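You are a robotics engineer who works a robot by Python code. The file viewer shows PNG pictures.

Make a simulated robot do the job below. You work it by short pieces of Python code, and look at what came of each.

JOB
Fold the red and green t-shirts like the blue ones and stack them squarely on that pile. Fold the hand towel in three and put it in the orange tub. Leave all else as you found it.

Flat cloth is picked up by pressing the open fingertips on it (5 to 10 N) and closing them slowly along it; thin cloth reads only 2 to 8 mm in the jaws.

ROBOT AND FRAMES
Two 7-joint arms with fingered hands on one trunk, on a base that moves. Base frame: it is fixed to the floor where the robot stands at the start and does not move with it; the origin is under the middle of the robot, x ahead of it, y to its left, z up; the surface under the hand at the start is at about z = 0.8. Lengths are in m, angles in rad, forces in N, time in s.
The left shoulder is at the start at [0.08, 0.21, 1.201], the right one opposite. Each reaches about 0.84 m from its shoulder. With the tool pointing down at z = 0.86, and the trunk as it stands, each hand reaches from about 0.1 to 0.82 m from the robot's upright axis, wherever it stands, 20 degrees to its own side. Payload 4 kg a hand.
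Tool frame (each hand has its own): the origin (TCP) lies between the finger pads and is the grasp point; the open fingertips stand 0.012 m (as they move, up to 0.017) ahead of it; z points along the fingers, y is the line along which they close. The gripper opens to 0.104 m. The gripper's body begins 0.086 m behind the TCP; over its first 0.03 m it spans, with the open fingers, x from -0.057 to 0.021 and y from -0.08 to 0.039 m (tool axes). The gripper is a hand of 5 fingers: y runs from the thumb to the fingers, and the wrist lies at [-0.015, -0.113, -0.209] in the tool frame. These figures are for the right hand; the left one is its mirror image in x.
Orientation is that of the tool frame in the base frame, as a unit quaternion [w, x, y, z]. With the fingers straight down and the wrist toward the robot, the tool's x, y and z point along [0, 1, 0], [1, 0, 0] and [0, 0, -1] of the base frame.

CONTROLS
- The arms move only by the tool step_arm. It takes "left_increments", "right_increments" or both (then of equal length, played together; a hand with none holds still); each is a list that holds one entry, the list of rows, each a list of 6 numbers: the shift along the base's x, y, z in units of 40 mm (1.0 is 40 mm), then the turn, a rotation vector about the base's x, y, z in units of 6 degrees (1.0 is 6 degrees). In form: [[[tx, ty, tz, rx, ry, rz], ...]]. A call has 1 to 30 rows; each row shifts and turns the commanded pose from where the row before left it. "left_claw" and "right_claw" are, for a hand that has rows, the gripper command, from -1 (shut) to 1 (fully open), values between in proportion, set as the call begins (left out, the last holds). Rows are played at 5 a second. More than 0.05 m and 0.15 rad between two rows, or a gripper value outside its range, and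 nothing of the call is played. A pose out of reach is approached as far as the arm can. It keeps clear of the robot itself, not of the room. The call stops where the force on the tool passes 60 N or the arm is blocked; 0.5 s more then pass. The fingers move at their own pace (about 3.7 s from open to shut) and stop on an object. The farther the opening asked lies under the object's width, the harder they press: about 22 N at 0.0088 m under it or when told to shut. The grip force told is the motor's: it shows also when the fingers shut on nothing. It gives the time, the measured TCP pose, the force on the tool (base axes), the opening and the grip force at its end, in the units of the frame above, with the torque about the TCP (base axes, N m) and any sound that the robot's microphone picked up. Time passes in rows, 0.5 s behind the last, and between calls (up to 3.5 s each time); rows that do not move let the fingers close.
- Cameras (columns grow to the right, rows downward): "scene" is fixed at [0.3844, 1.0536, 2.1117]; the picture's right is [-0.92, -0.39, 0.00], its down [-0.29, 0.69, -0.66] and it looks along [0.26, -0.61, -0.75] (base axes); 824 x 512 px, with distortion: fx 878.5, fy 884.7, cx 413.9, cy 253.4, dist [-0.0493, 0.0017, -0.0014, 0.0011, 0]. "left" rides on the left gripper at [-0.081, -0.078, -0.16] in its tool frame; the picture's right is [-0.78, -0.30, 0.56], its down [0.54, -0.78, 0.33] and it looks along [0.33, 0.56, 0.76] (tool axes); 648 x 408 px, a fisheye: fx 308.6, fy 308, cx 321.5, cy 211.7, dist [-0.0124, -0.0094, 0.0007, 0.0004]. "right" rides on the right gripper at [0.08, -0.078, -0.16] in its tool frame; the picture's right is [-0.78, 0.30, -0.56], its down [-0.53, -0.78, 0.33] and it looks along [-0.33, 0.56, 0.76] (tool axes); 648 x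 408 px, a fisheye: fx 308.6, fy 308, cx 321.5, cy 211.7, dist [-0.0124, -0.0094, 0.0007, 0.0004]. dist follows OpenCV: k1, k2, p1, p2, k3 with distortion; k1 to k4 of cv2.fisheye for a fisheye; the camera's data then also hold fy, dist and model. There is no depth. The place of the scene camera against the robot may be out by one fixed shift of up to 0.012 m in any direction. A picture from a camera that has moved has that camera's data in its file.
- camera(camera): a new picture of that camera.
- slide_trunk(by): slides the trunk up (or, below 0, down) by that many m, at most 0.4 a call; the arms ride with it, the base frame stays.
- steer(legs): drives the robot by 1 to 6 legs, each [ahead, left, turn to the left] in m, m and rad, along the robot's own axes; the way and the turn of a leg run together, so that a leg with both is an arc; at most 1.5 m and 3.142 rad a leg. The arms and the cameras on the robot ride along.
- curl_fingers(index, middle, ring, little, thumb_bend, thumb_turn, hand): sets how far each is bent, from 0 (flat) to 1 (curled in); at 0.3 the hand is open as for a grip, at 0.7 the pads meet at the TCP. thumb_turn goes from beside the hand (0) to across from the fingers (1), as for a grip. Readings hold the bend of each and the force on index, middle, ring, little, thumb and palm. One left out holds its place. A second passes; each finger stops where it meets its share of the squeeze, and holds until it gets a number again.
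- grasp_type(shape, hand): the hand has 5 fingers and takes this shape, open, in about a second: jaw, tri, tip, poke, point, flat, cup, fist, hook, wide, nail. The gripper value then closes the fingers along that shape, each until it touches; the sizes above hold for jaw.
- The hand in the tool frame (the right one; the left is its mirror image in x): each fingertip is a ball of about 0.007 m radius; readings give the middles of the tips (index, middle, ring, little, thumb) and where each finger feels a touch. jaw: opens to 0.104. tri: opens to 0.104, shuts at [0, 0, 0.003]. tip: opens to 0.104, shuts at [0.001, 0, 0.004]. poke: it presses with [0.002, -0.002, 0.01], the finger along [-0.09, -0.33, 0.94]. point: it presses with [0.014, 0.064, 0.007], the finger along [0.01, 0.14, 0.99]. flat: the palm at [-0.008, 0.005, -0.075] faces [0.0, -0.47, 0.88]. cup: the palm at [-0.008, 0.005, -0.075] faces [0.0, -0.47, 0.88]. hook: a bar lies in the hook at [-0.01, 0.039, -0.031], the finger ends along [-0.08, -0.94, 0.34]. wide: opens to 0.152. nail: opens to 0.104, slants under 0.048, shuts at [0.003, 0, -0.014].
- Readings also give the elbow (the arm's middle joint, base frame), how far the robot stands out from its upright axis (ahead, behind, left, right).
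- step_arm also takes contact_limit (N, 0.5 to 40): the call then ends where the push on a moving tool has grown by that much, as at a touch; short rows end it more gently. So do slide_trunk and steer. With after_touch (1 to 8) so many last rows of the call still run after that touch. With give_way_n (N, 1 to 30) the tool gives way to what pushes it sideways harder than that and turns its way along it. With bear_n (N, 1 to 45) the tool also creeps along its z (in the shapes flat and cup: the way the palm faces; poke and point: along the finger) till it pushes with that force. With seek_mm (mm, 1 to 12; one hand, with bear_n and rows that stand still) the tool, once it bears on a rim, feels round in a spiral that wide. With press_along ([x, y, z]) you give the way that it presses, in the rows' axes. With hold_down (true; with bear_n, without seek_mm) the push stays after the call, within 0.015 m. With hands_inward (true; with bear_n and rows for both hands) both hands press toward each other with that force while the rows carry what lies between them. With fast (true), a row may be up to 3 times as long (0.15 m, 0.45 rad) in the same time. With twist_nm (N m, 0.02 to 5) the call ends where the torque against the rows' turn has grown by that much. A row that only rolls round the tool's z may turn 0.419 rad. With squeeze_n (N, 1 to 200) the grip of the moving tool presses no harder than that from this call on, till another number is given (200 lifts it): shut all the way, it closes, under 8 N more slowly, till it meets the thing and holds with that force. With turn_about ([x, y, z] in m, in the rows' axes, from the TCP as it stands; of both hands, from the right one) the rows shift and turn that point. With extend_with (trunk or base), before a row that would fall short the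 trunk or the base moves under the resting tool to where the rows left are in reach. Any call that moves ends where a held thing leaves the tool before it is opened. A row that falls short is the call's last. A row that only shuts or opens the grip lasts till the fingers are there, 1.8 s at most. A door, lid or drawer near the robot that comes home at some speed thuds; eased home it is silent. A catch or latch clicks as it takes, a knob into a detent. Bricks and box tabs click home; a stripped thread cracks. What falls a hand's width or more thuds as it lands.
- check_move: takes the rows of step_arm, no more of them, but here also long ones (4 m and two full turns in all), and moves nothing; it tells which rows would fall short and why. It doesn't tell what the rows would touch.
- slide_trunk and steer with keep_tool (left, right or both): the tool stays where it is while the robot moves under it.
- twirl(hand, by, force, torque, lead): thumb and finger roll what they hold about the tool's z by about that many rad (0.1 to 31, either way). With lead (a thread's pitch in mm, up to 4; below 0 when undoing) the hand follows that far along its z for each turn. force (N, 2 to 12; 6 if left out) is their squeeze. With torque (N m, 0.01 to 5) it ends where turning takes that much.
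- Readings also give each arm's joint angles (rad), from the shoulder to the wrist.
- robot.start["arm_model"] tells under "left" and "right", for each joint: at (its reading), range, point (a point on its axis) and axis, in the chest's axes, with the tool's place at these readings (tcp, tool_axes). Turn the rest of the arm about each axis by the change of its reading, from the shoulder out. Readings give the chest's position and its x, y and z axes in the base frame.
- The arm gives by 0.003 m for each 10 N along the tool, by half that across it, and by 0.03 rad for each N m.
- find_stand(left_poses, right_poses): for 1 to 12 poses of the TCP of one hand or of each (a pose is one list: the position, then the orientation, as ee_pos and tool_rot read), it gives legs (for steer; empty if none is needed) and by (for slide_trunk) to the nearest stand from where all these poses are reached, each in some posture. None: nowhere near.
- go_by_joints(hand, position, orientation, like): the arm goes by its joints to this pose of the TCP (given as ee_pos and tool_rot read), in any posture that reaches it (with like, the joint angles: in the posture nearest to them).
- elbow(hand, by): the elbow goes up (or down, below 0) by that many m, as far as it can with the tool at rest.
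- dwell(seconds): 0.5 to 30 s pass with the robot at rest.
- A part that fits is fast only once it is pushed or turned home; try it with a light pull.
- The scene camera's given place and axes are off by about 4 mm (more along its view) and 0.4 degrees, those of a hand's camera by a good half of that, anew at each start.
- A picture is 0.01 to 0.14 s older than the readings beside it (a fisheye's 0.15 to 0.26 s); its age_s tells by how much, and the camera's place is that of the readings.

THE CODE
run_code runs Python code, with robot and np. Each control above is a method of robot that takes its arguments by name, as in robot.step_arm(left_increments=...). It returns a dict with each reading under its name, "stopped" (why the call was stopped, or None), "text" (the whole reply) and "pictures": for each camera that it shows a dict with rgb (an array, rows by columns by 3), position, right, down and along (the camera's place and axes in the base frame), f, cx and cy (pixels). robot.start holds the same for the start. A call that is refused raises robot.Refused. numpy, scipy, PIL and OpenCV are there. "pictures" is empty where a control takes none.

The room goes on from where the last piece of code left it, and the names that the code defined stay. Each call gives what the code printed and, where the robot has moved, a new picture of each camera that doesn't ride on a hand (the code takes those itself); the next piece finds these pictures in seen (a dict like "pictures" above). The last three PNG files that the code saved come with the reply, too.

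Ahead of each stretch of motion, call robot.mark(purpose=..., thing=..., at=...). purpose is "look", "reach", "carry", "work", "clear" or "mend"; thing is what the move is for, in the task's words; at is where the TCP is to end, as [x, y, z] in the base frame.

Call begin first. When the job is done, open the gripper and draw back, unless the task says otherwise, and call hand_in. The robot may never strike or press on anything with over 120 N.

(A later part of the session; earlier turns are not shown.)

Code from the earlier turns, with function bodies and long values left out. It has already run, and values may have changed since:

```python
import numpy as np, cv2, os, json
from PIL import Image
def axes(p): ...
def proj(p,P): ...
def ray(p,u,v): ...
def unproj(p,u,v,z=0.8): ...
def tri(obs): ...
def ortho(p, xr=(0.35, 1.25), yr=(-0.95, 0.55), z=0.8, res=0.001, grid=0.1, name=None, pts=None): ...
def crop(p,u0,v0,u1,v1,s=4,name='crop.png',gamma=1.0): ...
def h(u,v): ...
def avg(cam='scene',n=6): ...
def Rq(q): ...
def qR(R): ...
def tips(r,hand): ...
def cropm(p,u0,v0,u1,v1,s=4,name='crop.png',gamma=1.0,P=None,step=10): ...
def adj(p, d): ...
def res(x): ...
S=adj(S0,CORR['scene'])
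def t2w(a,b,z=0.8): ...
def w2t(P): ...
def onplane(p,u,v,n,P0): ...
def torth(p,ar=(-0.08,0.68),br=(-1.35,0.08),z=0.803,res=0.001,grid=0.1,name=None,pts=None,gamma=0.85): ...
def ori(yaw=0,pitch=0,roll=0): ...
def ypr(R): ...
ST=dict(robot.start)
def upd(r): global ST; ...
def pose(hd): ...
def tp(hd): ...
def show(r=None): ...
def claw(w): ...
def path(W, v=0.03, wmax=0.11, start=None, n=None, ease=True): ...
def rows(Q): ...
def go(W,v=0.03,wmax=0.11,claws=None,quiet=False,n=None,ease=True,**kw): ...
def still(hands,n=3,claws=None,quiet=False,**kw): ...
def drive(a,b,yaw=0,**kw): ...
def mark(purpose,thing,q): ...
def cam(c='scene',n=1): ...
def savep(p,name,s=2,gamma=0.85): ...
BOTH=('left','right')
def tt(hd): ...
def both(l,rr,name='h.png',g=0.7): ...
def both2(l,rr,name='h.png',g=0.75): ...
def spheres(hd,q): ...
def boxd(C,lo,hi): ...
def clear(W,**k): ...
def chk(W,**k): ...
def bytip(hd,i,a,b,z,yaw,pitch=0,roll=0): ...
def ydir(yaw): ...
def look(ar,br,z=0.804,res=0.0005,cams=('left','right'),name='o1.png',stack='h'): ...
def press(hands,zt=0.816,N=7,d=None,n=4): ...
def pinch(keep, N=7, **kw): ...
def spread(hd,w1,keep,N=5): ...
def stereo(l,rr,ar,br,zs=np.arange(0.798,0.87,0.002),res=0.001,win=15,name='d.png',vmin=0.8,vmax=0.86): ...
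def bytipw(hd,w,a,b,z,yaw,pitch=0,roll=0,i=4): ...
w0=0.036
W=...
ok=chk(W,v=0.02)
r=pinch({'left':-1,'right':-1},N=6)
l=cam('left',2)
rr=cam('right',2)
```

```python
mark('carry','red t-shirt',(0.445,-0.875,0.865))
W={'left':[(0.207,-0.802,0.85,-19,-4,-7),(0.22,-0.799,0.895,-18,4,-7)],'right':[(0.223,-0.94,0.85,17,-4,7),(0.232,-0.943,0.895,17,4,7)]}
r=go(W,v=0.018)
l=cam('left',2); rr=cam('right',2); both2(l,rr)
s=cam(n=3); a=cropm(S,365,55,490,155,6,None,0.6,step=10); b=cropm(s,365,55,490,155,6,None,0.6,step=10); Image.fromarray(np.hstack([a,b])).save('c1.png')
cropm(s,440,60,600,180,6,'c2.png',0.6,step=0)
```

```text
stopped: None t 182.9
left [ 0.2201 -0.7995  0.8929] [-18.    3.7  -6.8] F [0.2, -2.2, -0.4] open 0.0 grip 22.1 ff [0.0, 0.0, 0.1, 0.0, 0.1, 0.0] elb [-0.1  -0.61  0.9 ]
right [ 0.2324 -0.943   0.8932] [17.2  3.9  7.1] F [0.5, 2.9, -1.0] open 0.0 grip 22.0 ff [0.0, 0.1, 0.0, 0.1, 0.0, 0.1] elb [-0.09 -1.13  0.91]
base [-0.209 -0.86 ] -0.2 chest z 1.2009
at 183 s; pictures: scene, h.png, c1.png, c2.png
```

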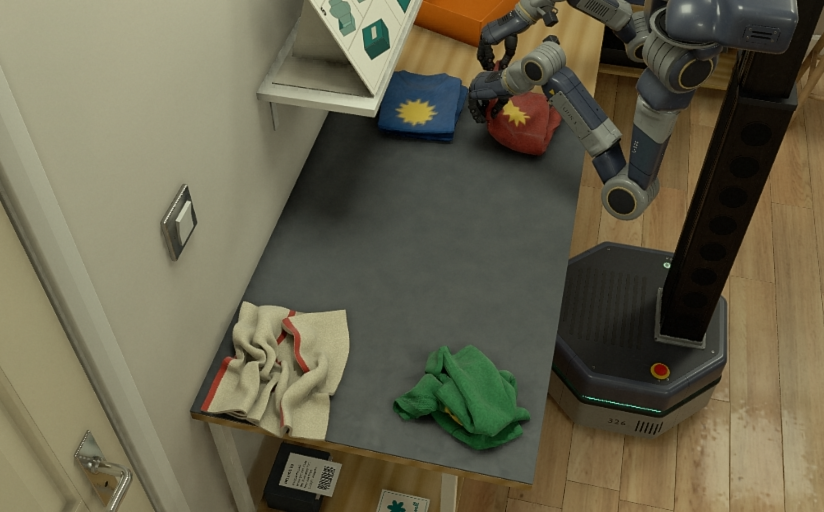

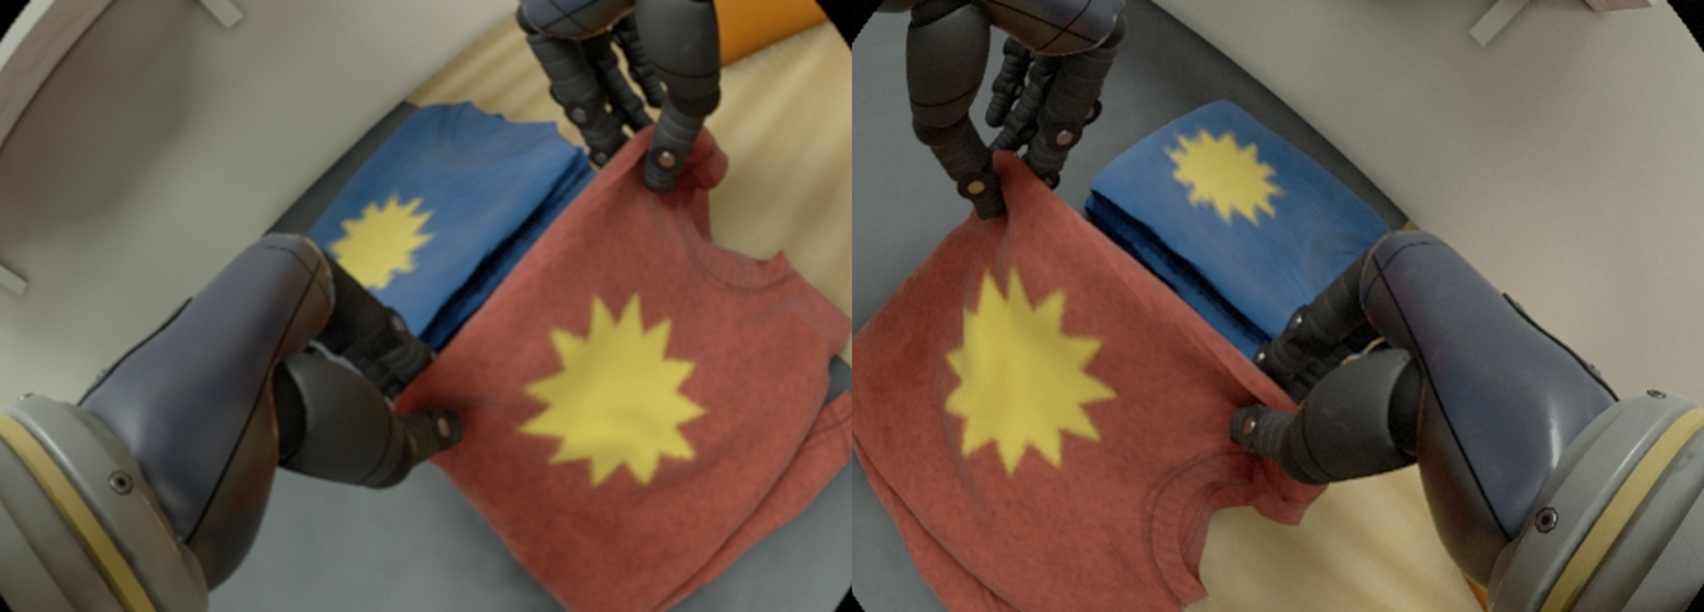

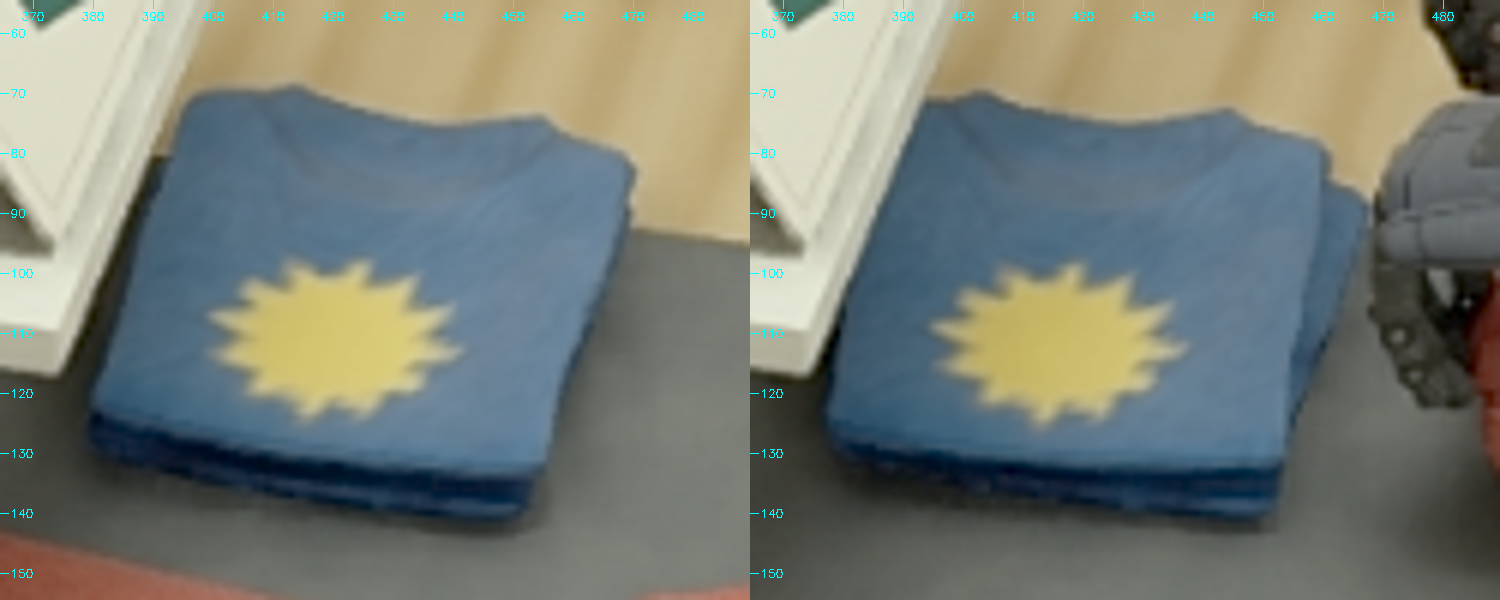

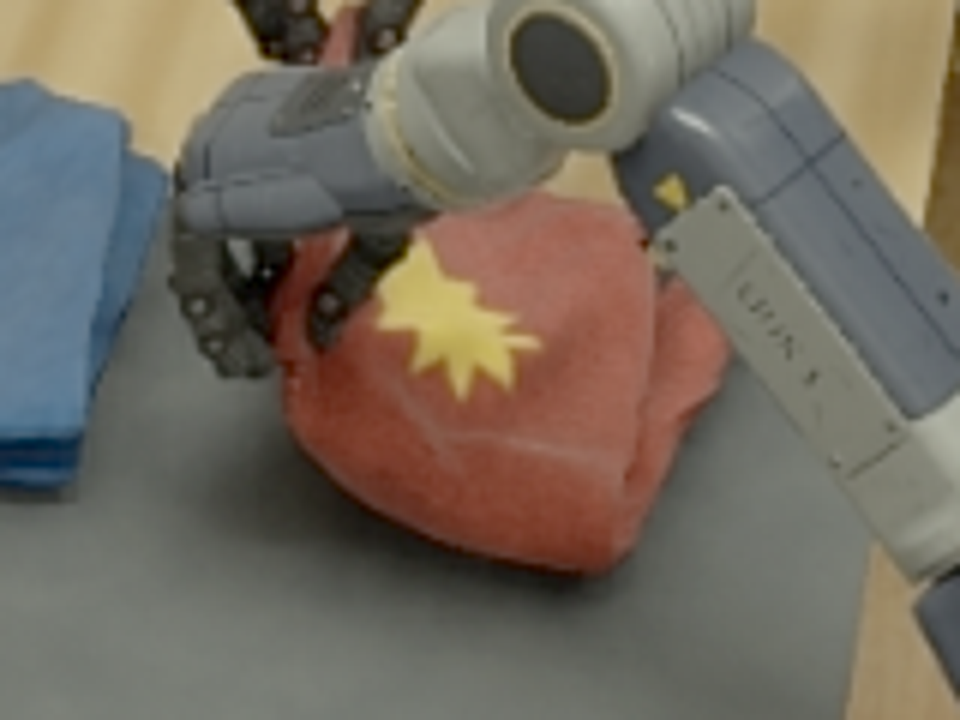

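```python
W={'left':[(0.24,-0.798,0.94,-17,10,-7),(0.275,-0.797,0.982,-17,18,-7)],'right':[(0.245,-0.944,0.94,17,10,7),(0.277,-0.945,0.982,17,18,7)]}
ok=chk(W,v=0.018)
if ok: r=go(W,v=0.018)
l=cam('left',2); rr=cam('right',2); both2(l,rr)
s=cam(n=2); cropm(s,380,20,580,180,6,'c2.png',0.6,step=0)
```

```text
clear {'left': {'shelf': np.float64(0.064), 'wall': np.float64(0.267), 'table': np.float64(0.076)}, 'right': {'shelf': np.float64(0.063), 'wall': np.float64(0.265), 'table': np.float64(0.077)}, 'hands': np.float64(0.025)}
7 rows: every row is in reach
stopped: None t 185.0
left [ 0.2747 -0.797   0.9818] [-17.1  17.9  -6.9] F [0.9, -3.7, -1.0] open 0.0 grip 22.0 ff [0.0, 0.1, 0.0, 0.1, 0.0, 0.0] elb [-0.04 -0.58  0.92]
right [ 0.2776 -0.9441  0.9817] [16.9 18.1  6.9] F [-0.6, 4.2, -1.8] open 0.0 grip 22.0 ff [0.0, 0.0, 0.1, 0.0, 0.0, 0.0] elb [-0.04 -1.16  0.93]
base [-0.209 -0.86 ] -0.2 chest z 1.2001
at 186 s; pictures: scene, h.png, c2.png
```

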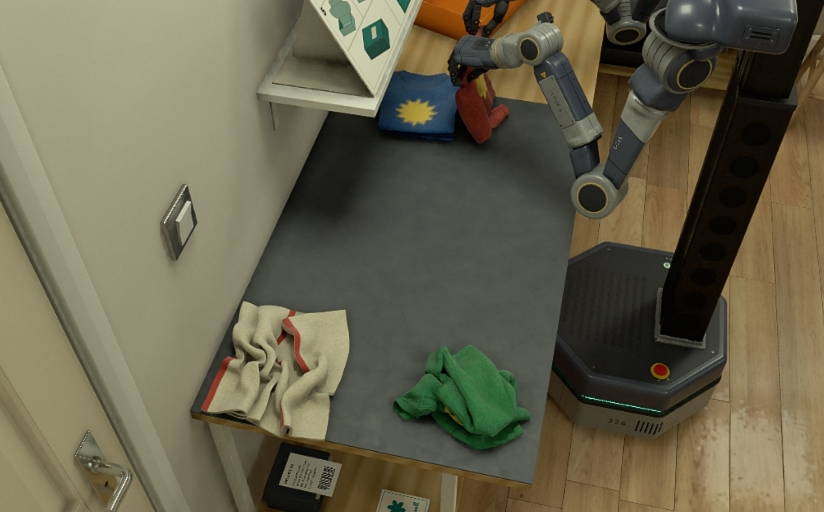

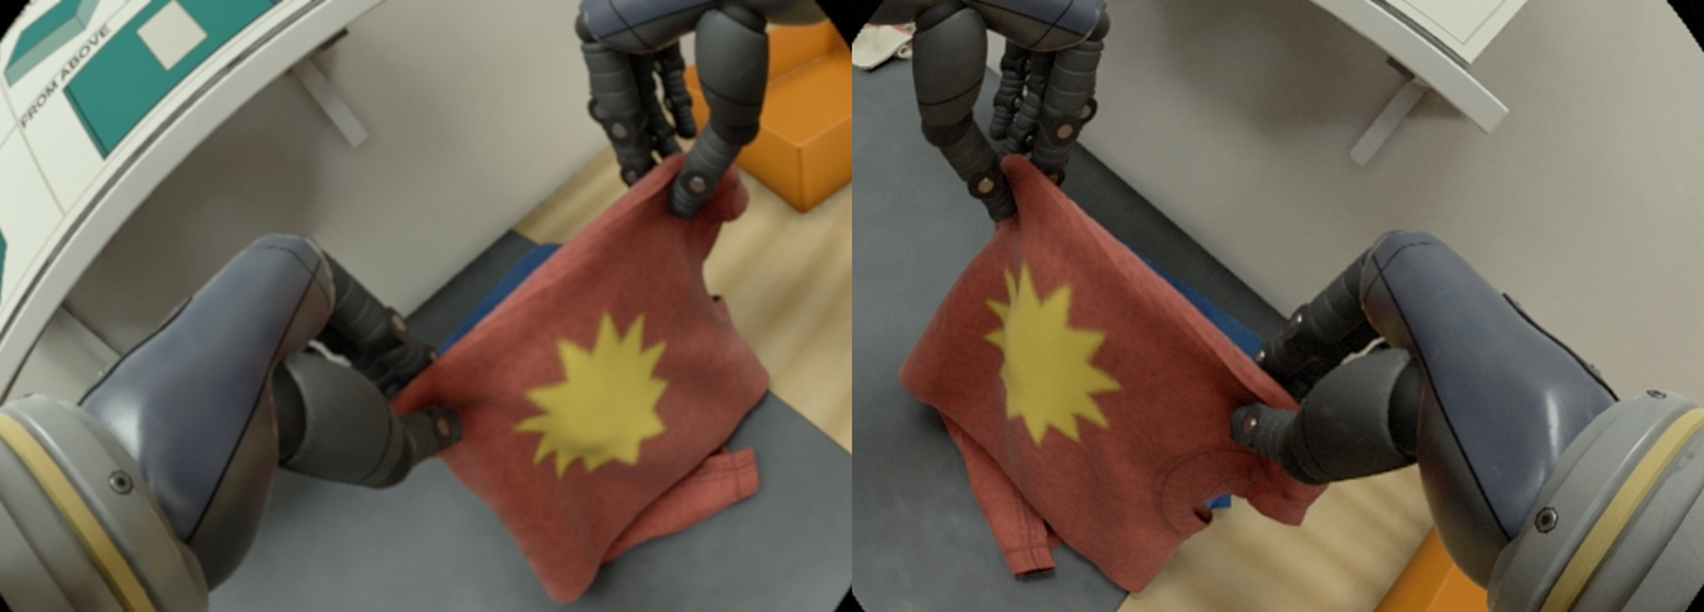

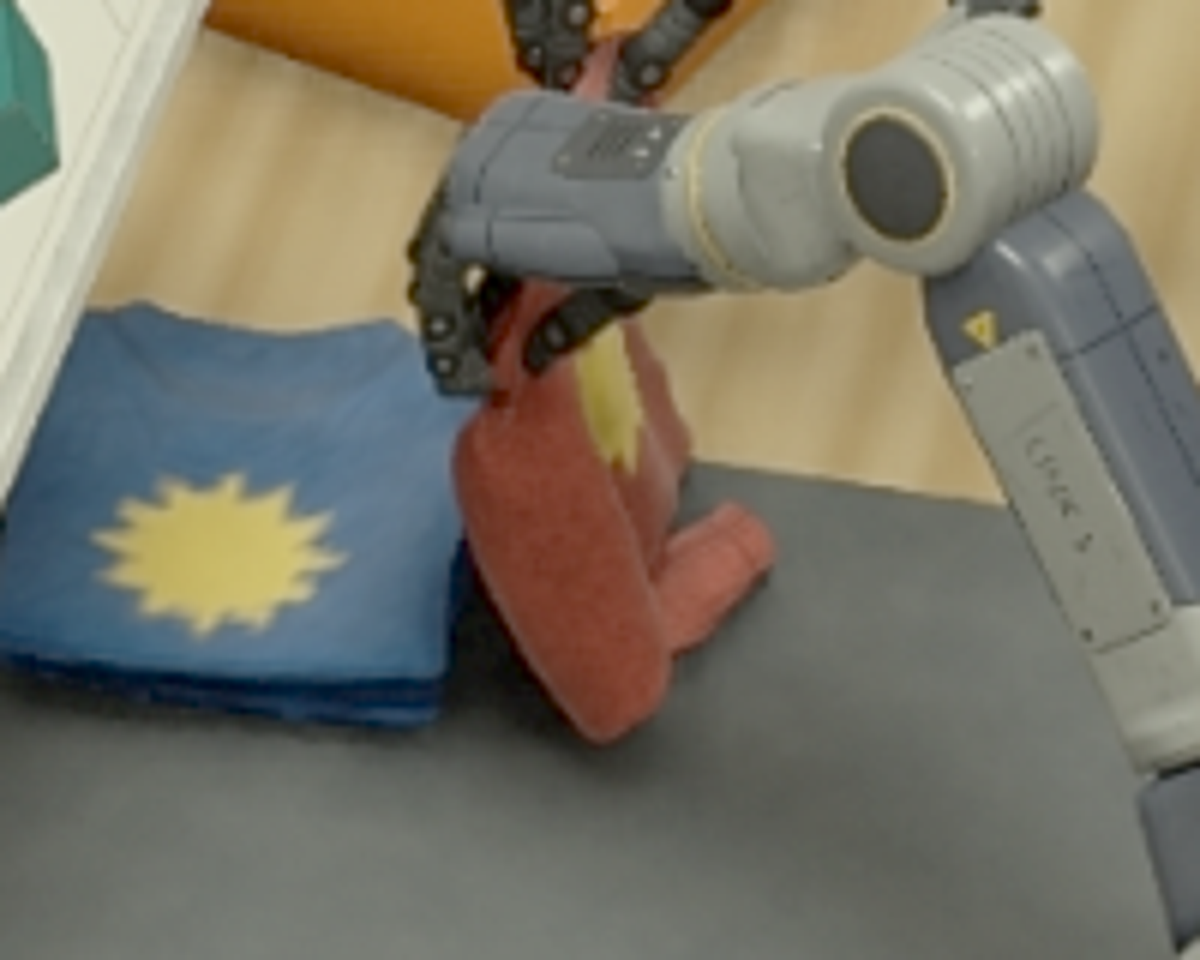

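```python
def hh(u,v,side): return (u/1.5+40-0.33,v/1.5-0.33) if side=='l' else ((u-852)/1.5+40-0.33,v/1.5-0.33)
for nm,(a_,b_) in dict(hemA=((758,492),(1016,576)),hemB=((753,449),(1054,571)),shoulder=((768,388),(1140,590)),foldc=((566,602),(900,376))).items():
    X,e=tri([(l,*hh(*a_,'l')),(rr,*hh(*b_,'r'))]); print(nm,w2t(X).round(3),e)
l=cam('left',4); rr=cam('right',4)
a=cropm(l,440,70,570,340,4,None,0.6,step=0); b=cropm(rr,80,138,380,408,4,None,0.6,step=0); Image.fromarray(np.hstack([a,b])).save('c1.png')
```

```text
hemA [ 0.185 -0.904  0.804] [0.0009, 0.0009]
hemB [ 0.205 -0.92   0.816] [0.0006, 0.0006]
shoulder [ 0.236 -0.974  0.794] [0.0028, 0.0028]
foldc [ 0.209 -0.771  0.848] [0.0007, 0.0007]
at 186 s; pictures: c1.png
```

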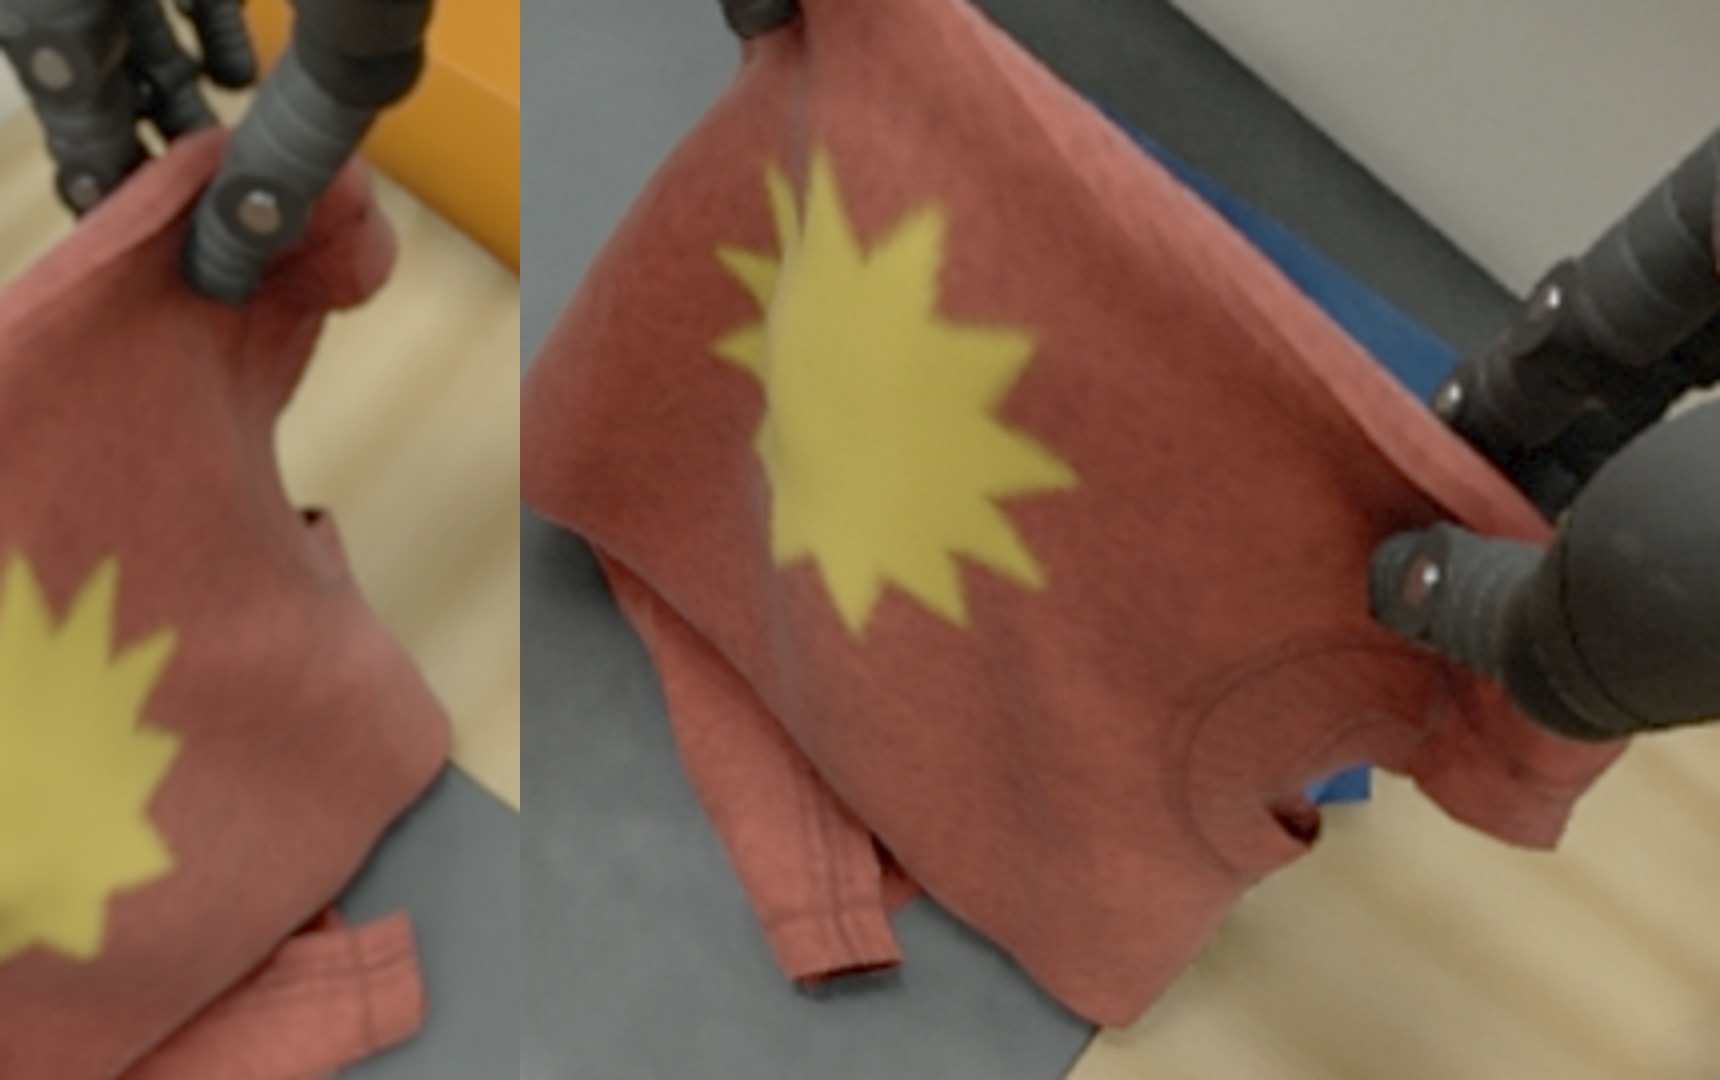

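```python
W={'left':[(0.325,-0.799,0.982,-17,34,-7),(0.385,-0.799,0.948,-17,38,-7),(0.425,-0.799,0.897,-17,30,-7),(0.440,-0.799,0.870,-17,22,-7)],
   'right':[(0.327,-0.942,0.982,17,34,7),(0.388,-0.942,0.948,17,38,7),(0.430,-0.942,0.897,17,30,7),(0.447,-0.942,0.868,17,22,7)]}
ok=chk(W,v=0.018,wmax=0.09)
```

```text
clear {'left': {'shelf': np.float64(0.032), 'wall': np.float64(0.106), 'table': np.float64(0.056)}, 'right': {'shelf': np.float64(0.032), 'wall': np.float64(0.099), 'table': np.float64(0.054)}, 'hands': np.float64(0.048)}
15 rows: every row is in reach
at 186 s; pictures: scene
```

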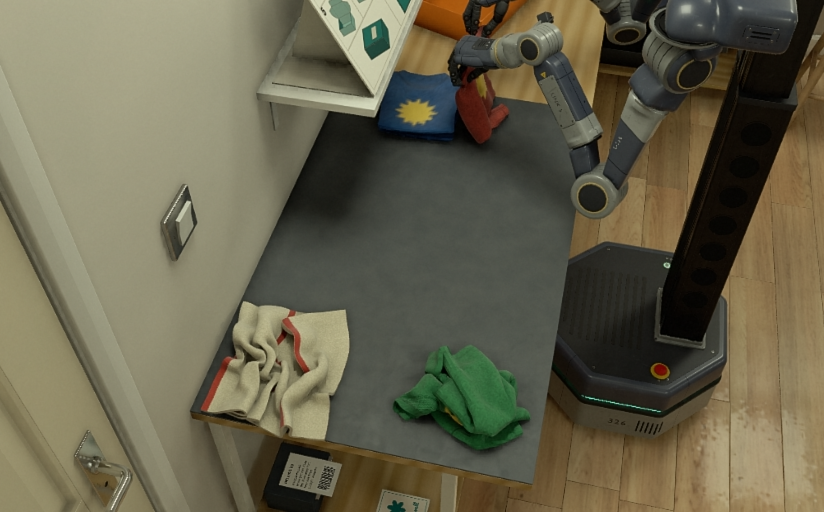

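```python
r=go(W,v=0.018,wmax=0.09)
l=cam('left',2); rr=cam('right',2); both2(l,rr)
s=cam(n=2); cropm(s,350,20,550,180,6,'c2.png',0.6,step=0)
look((0.18,0.52),(-1.04,-0.72),z=0.845,res=0.0006,cams=('left','right','scene'))
```

```text
stopped: None t 190.2
left [ 0.44   -0.7984  0.8687] [-16.9  22.   -7.2] F [0.6, -3.1, 0.5] open 0.0 grip 22.3 ff [0.1, 0.0, 0.0, 0.0, 0.0, 0.0] elb [ 0.02 -0.57  0.95]
right [ 0.4468 -0.9426  0.8674] [16.8 22.   7.3] F [-1.3, 2.0, 1.3] open 0.0 grip 22.1 ff [0.0, 0.0, 0.1, 0.0, 0.0, 0.0] elb [ 0.02 -1.17  0.96]
base [-0.209 -0.86 ] -0.2 chest z 1.2007
at 192 s; pictures: scene, h.png, c2.png, o1.png
```

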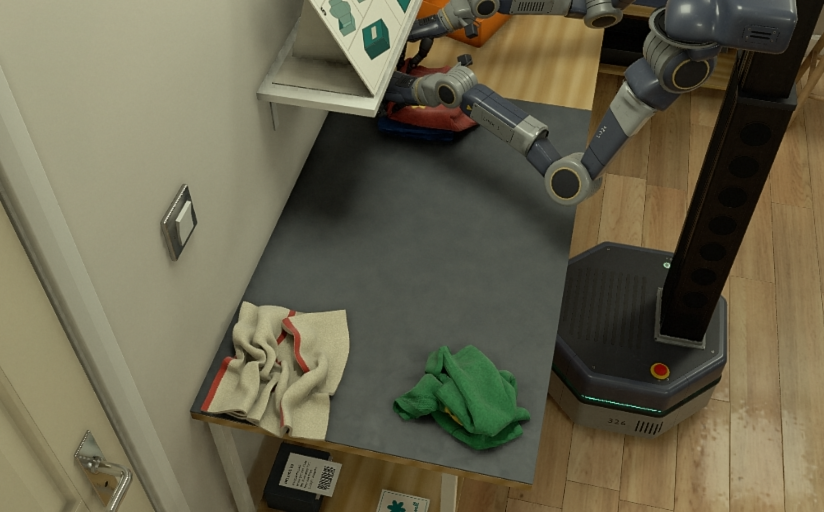

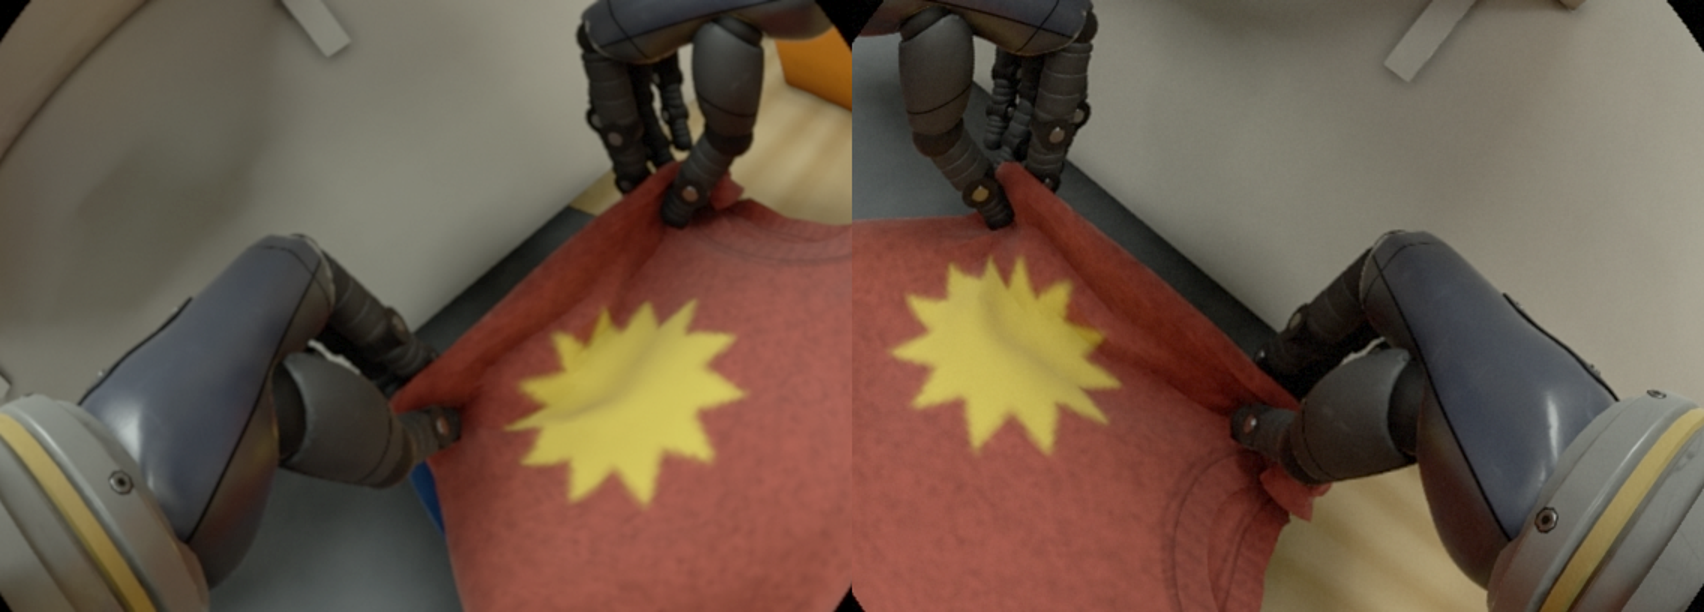

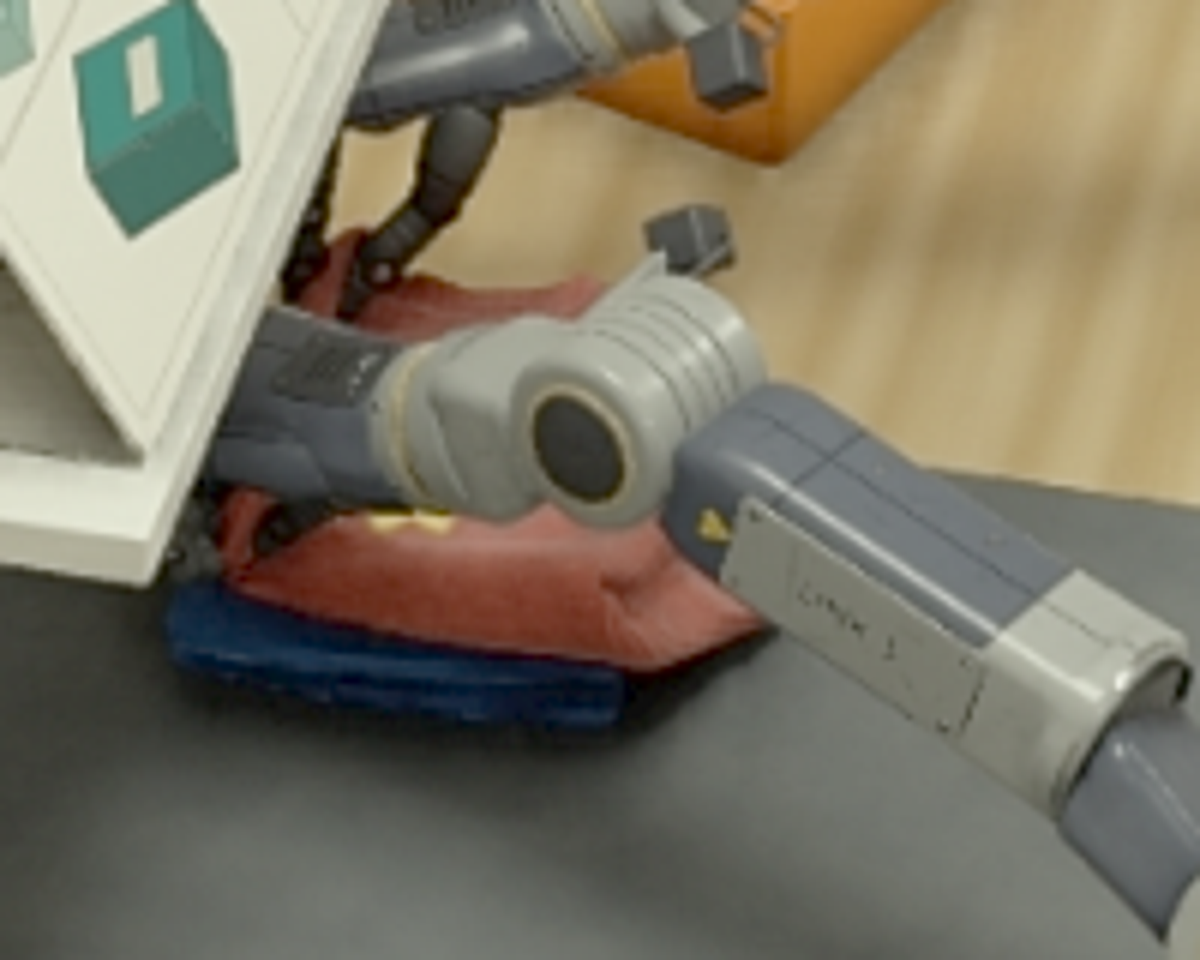

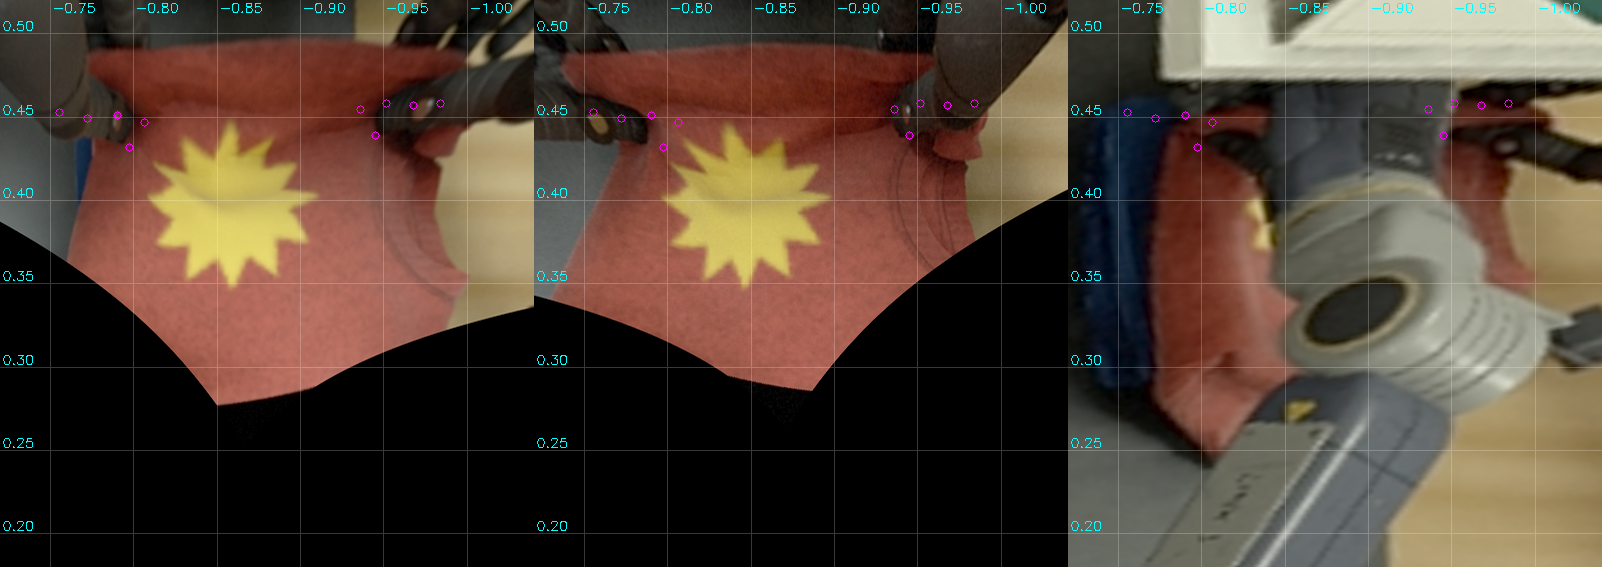

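```python
mark('clear','red t-shirt',(0.24,-0.87,0.93))
W={'left':[(0.455,-0.803,0.873,-17,22,-7)],'right':[(0.461,-0.939,0.872,17,22,7)]}
r=go(W,n=6,ease=False,claws={'left':claw(0.04),'right':claw(0.04)},quiet=True)
W={'left':[(0.475,-0.80,0.89,-17,30,-7),(0.45,-0.795,0.925,-18,38,-7),(0.33,-0.765,0.935,-23,22,-4),(0.24,-0.745,0.925,-28,2,0)],
   'right':[(0.48,-0.942,0.89,17,30,7),(0.455,-0.947,0.925,18,38,7),(0.33,-0.975,0.935,23,22,4),(0.24,-1.0,0.925,28,2,0)]}
ok=chk(W,v=0.028)
if ok: r=go(W,v=0.028)
l=cam('left',2); rr=cam('right',2); both2(l,rr)
s=cam(n=2); cropm(s,350,20,550,180,6,'c2.png',0.6,step=0)
look((0.16,0.52),(-1.04,-0.72),z=0.845,res=0.0006,cams=('left','right','scene'))
```

```text
clear {'left': {'shelf': np.float64(0.045), 'wall': np.float64(0.079), 'table': np.float64(0.059)}, 'right': {'shelf': np.float64(0.057), 'wall': np.float64(0.074), 'table': np.float64(0.058)}, 'hands': np.float64(0.043)}
13 rows: every row is in reach
stopped: None t 197.8
left [ 0.2394 -0.7444  0.9253] [-28.1   2.1   0.6] F [-0.3, -0.1, -0.5] open 0.0415 grip 0.1 ff [0.1, 0.0, 0.0, 0.0, 0.1, 0.1] elb [-0.04 -0.54  0.93]
right [ 0.2391 -1.      0.926 ] [28.2  2.  -0. ] F [-0.3, 0.8, 0.4] open 0.0397 grip 0.1 ff [0.1, 0.0, 0.1, 0.0, 0.0, 0.0] elb [-0.05 -1.21  0.95]
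base [-0.209 -0.86 ] -0.2 chest z 1.2004
at 198 s; pictures: scene, h.png, c2.png, o1.png
```

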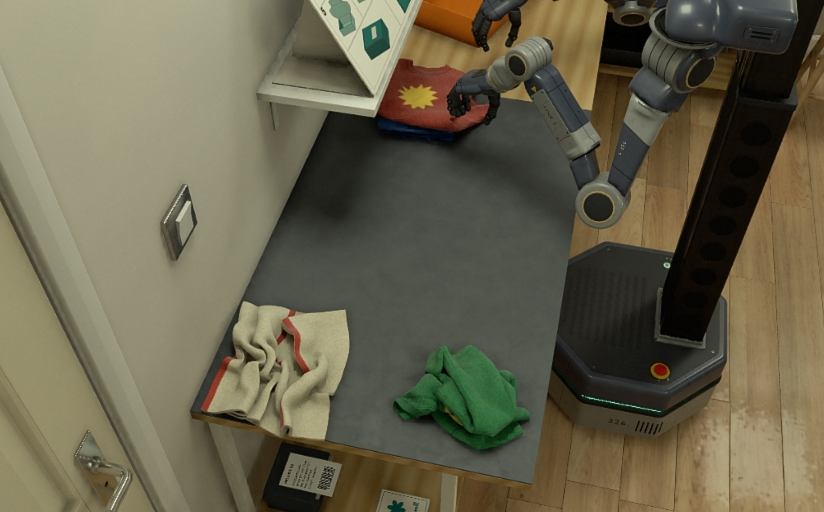

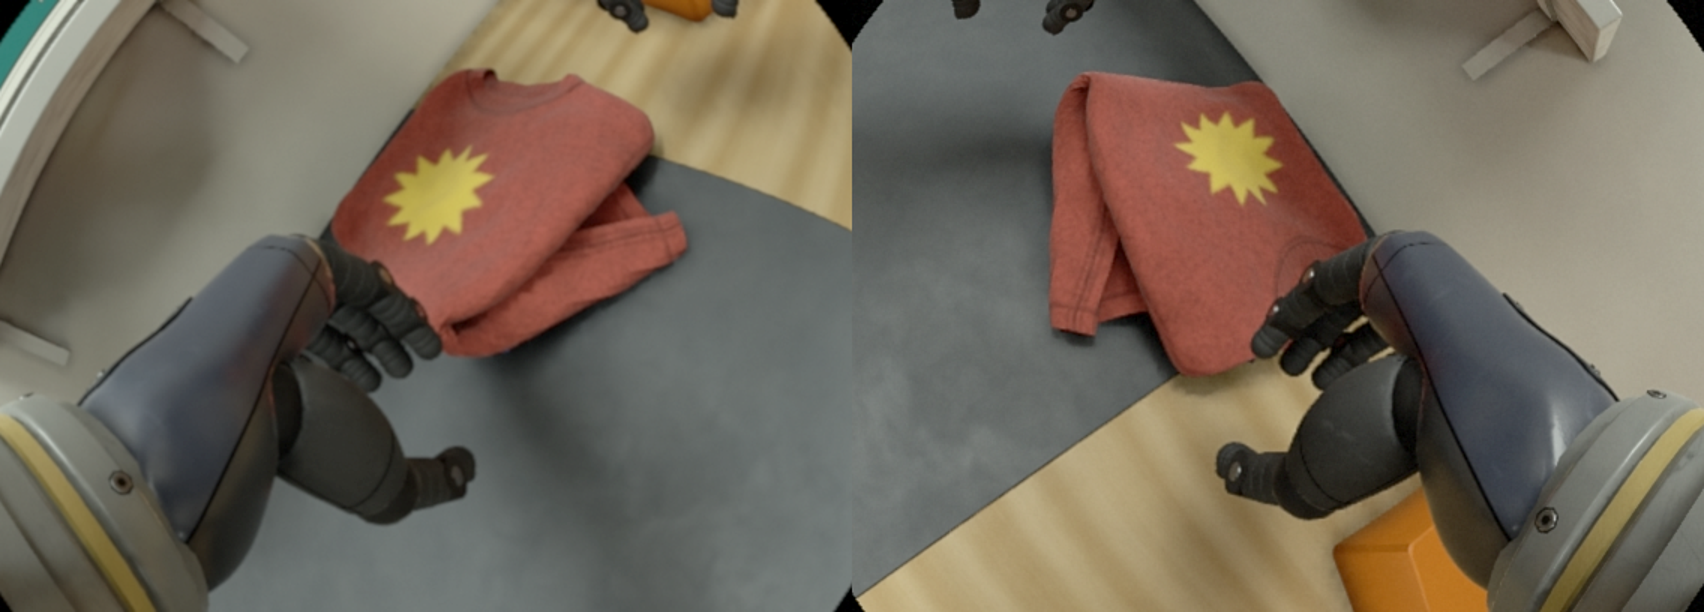

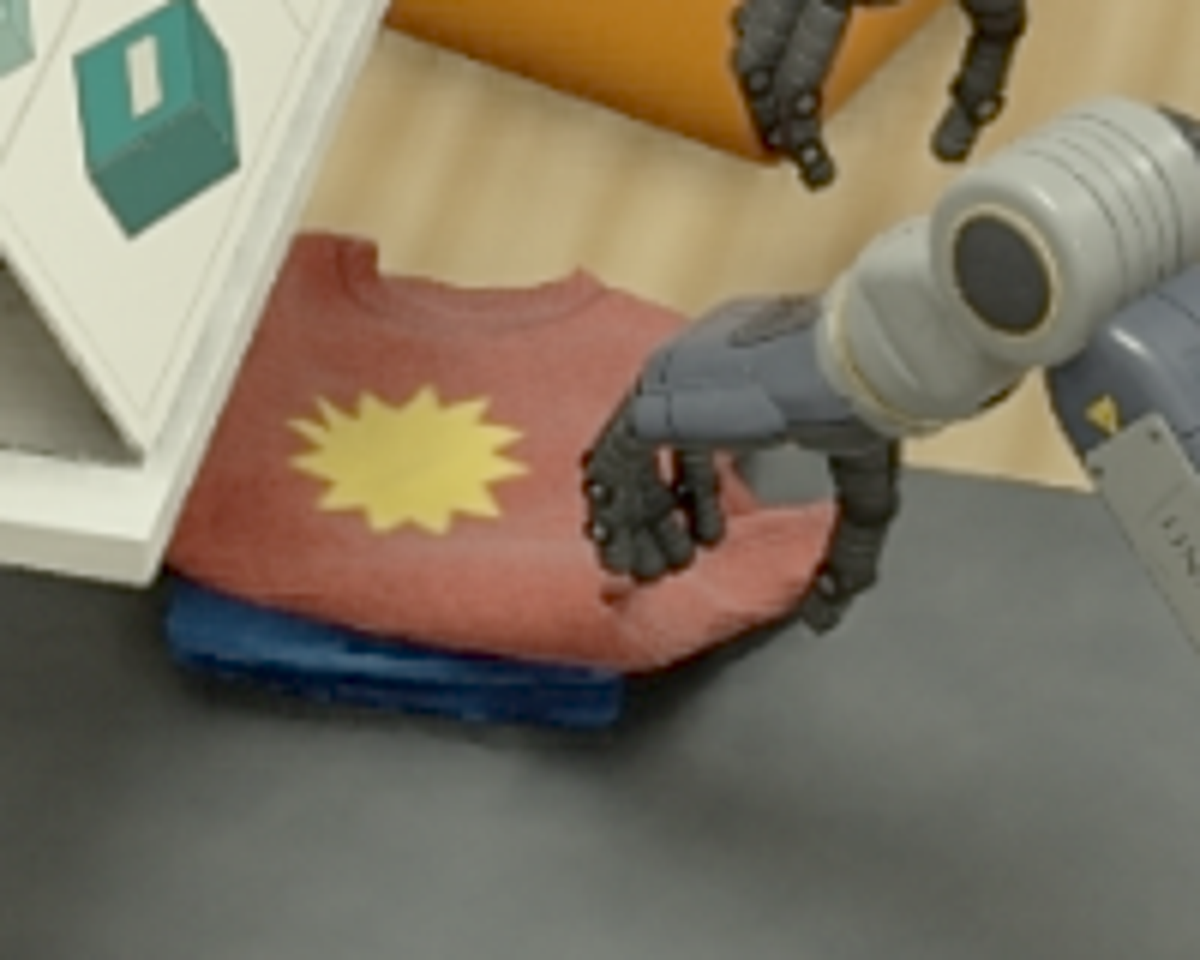

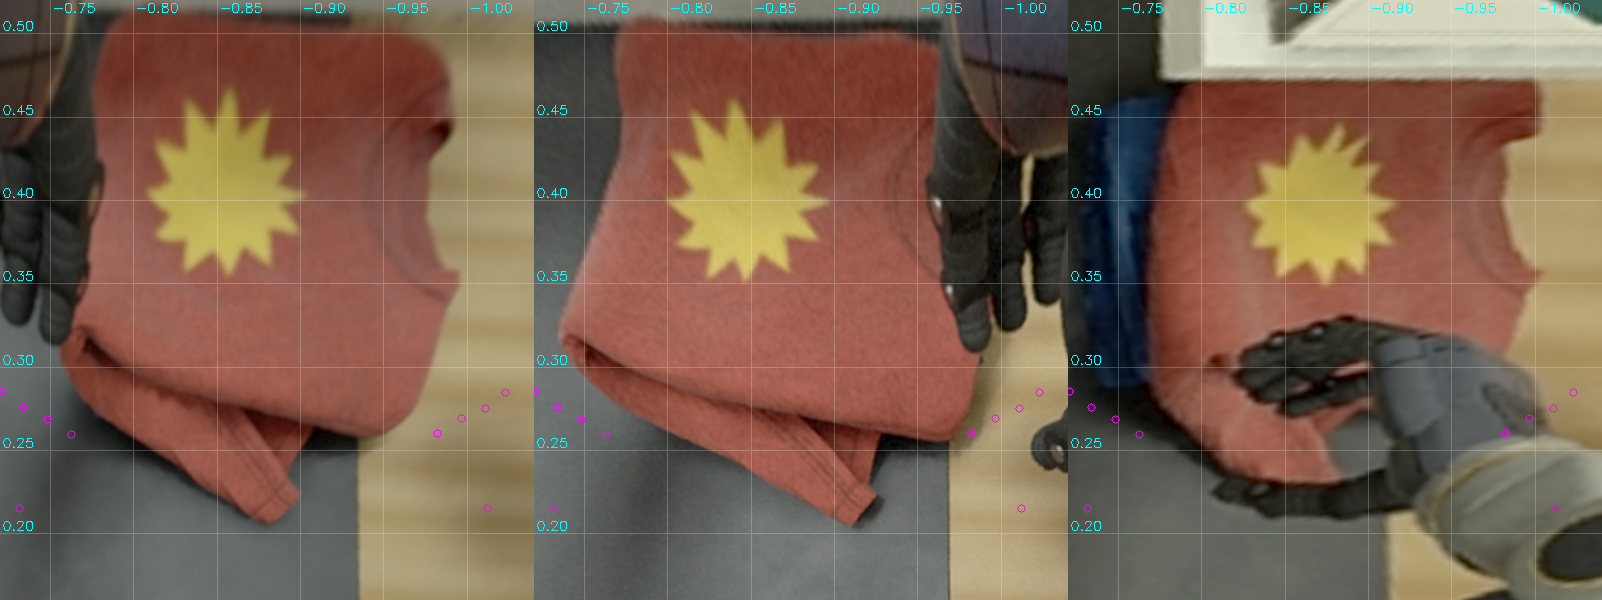

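```python
l=cam('left',4); rr=cam('right',4); s=cam(n=4)
cropm(l,280,30,520,250,5,'c1.png',0.6,step=10)
cropm(rr,160,30,420,270,5,'c2.png',0.6,step=10)
cropm(s,370,45,510,150,9,'c3.png',0.6,step=10)
```

```text
at 198 s; pictures: c1.png, c2.png, c3.png
```

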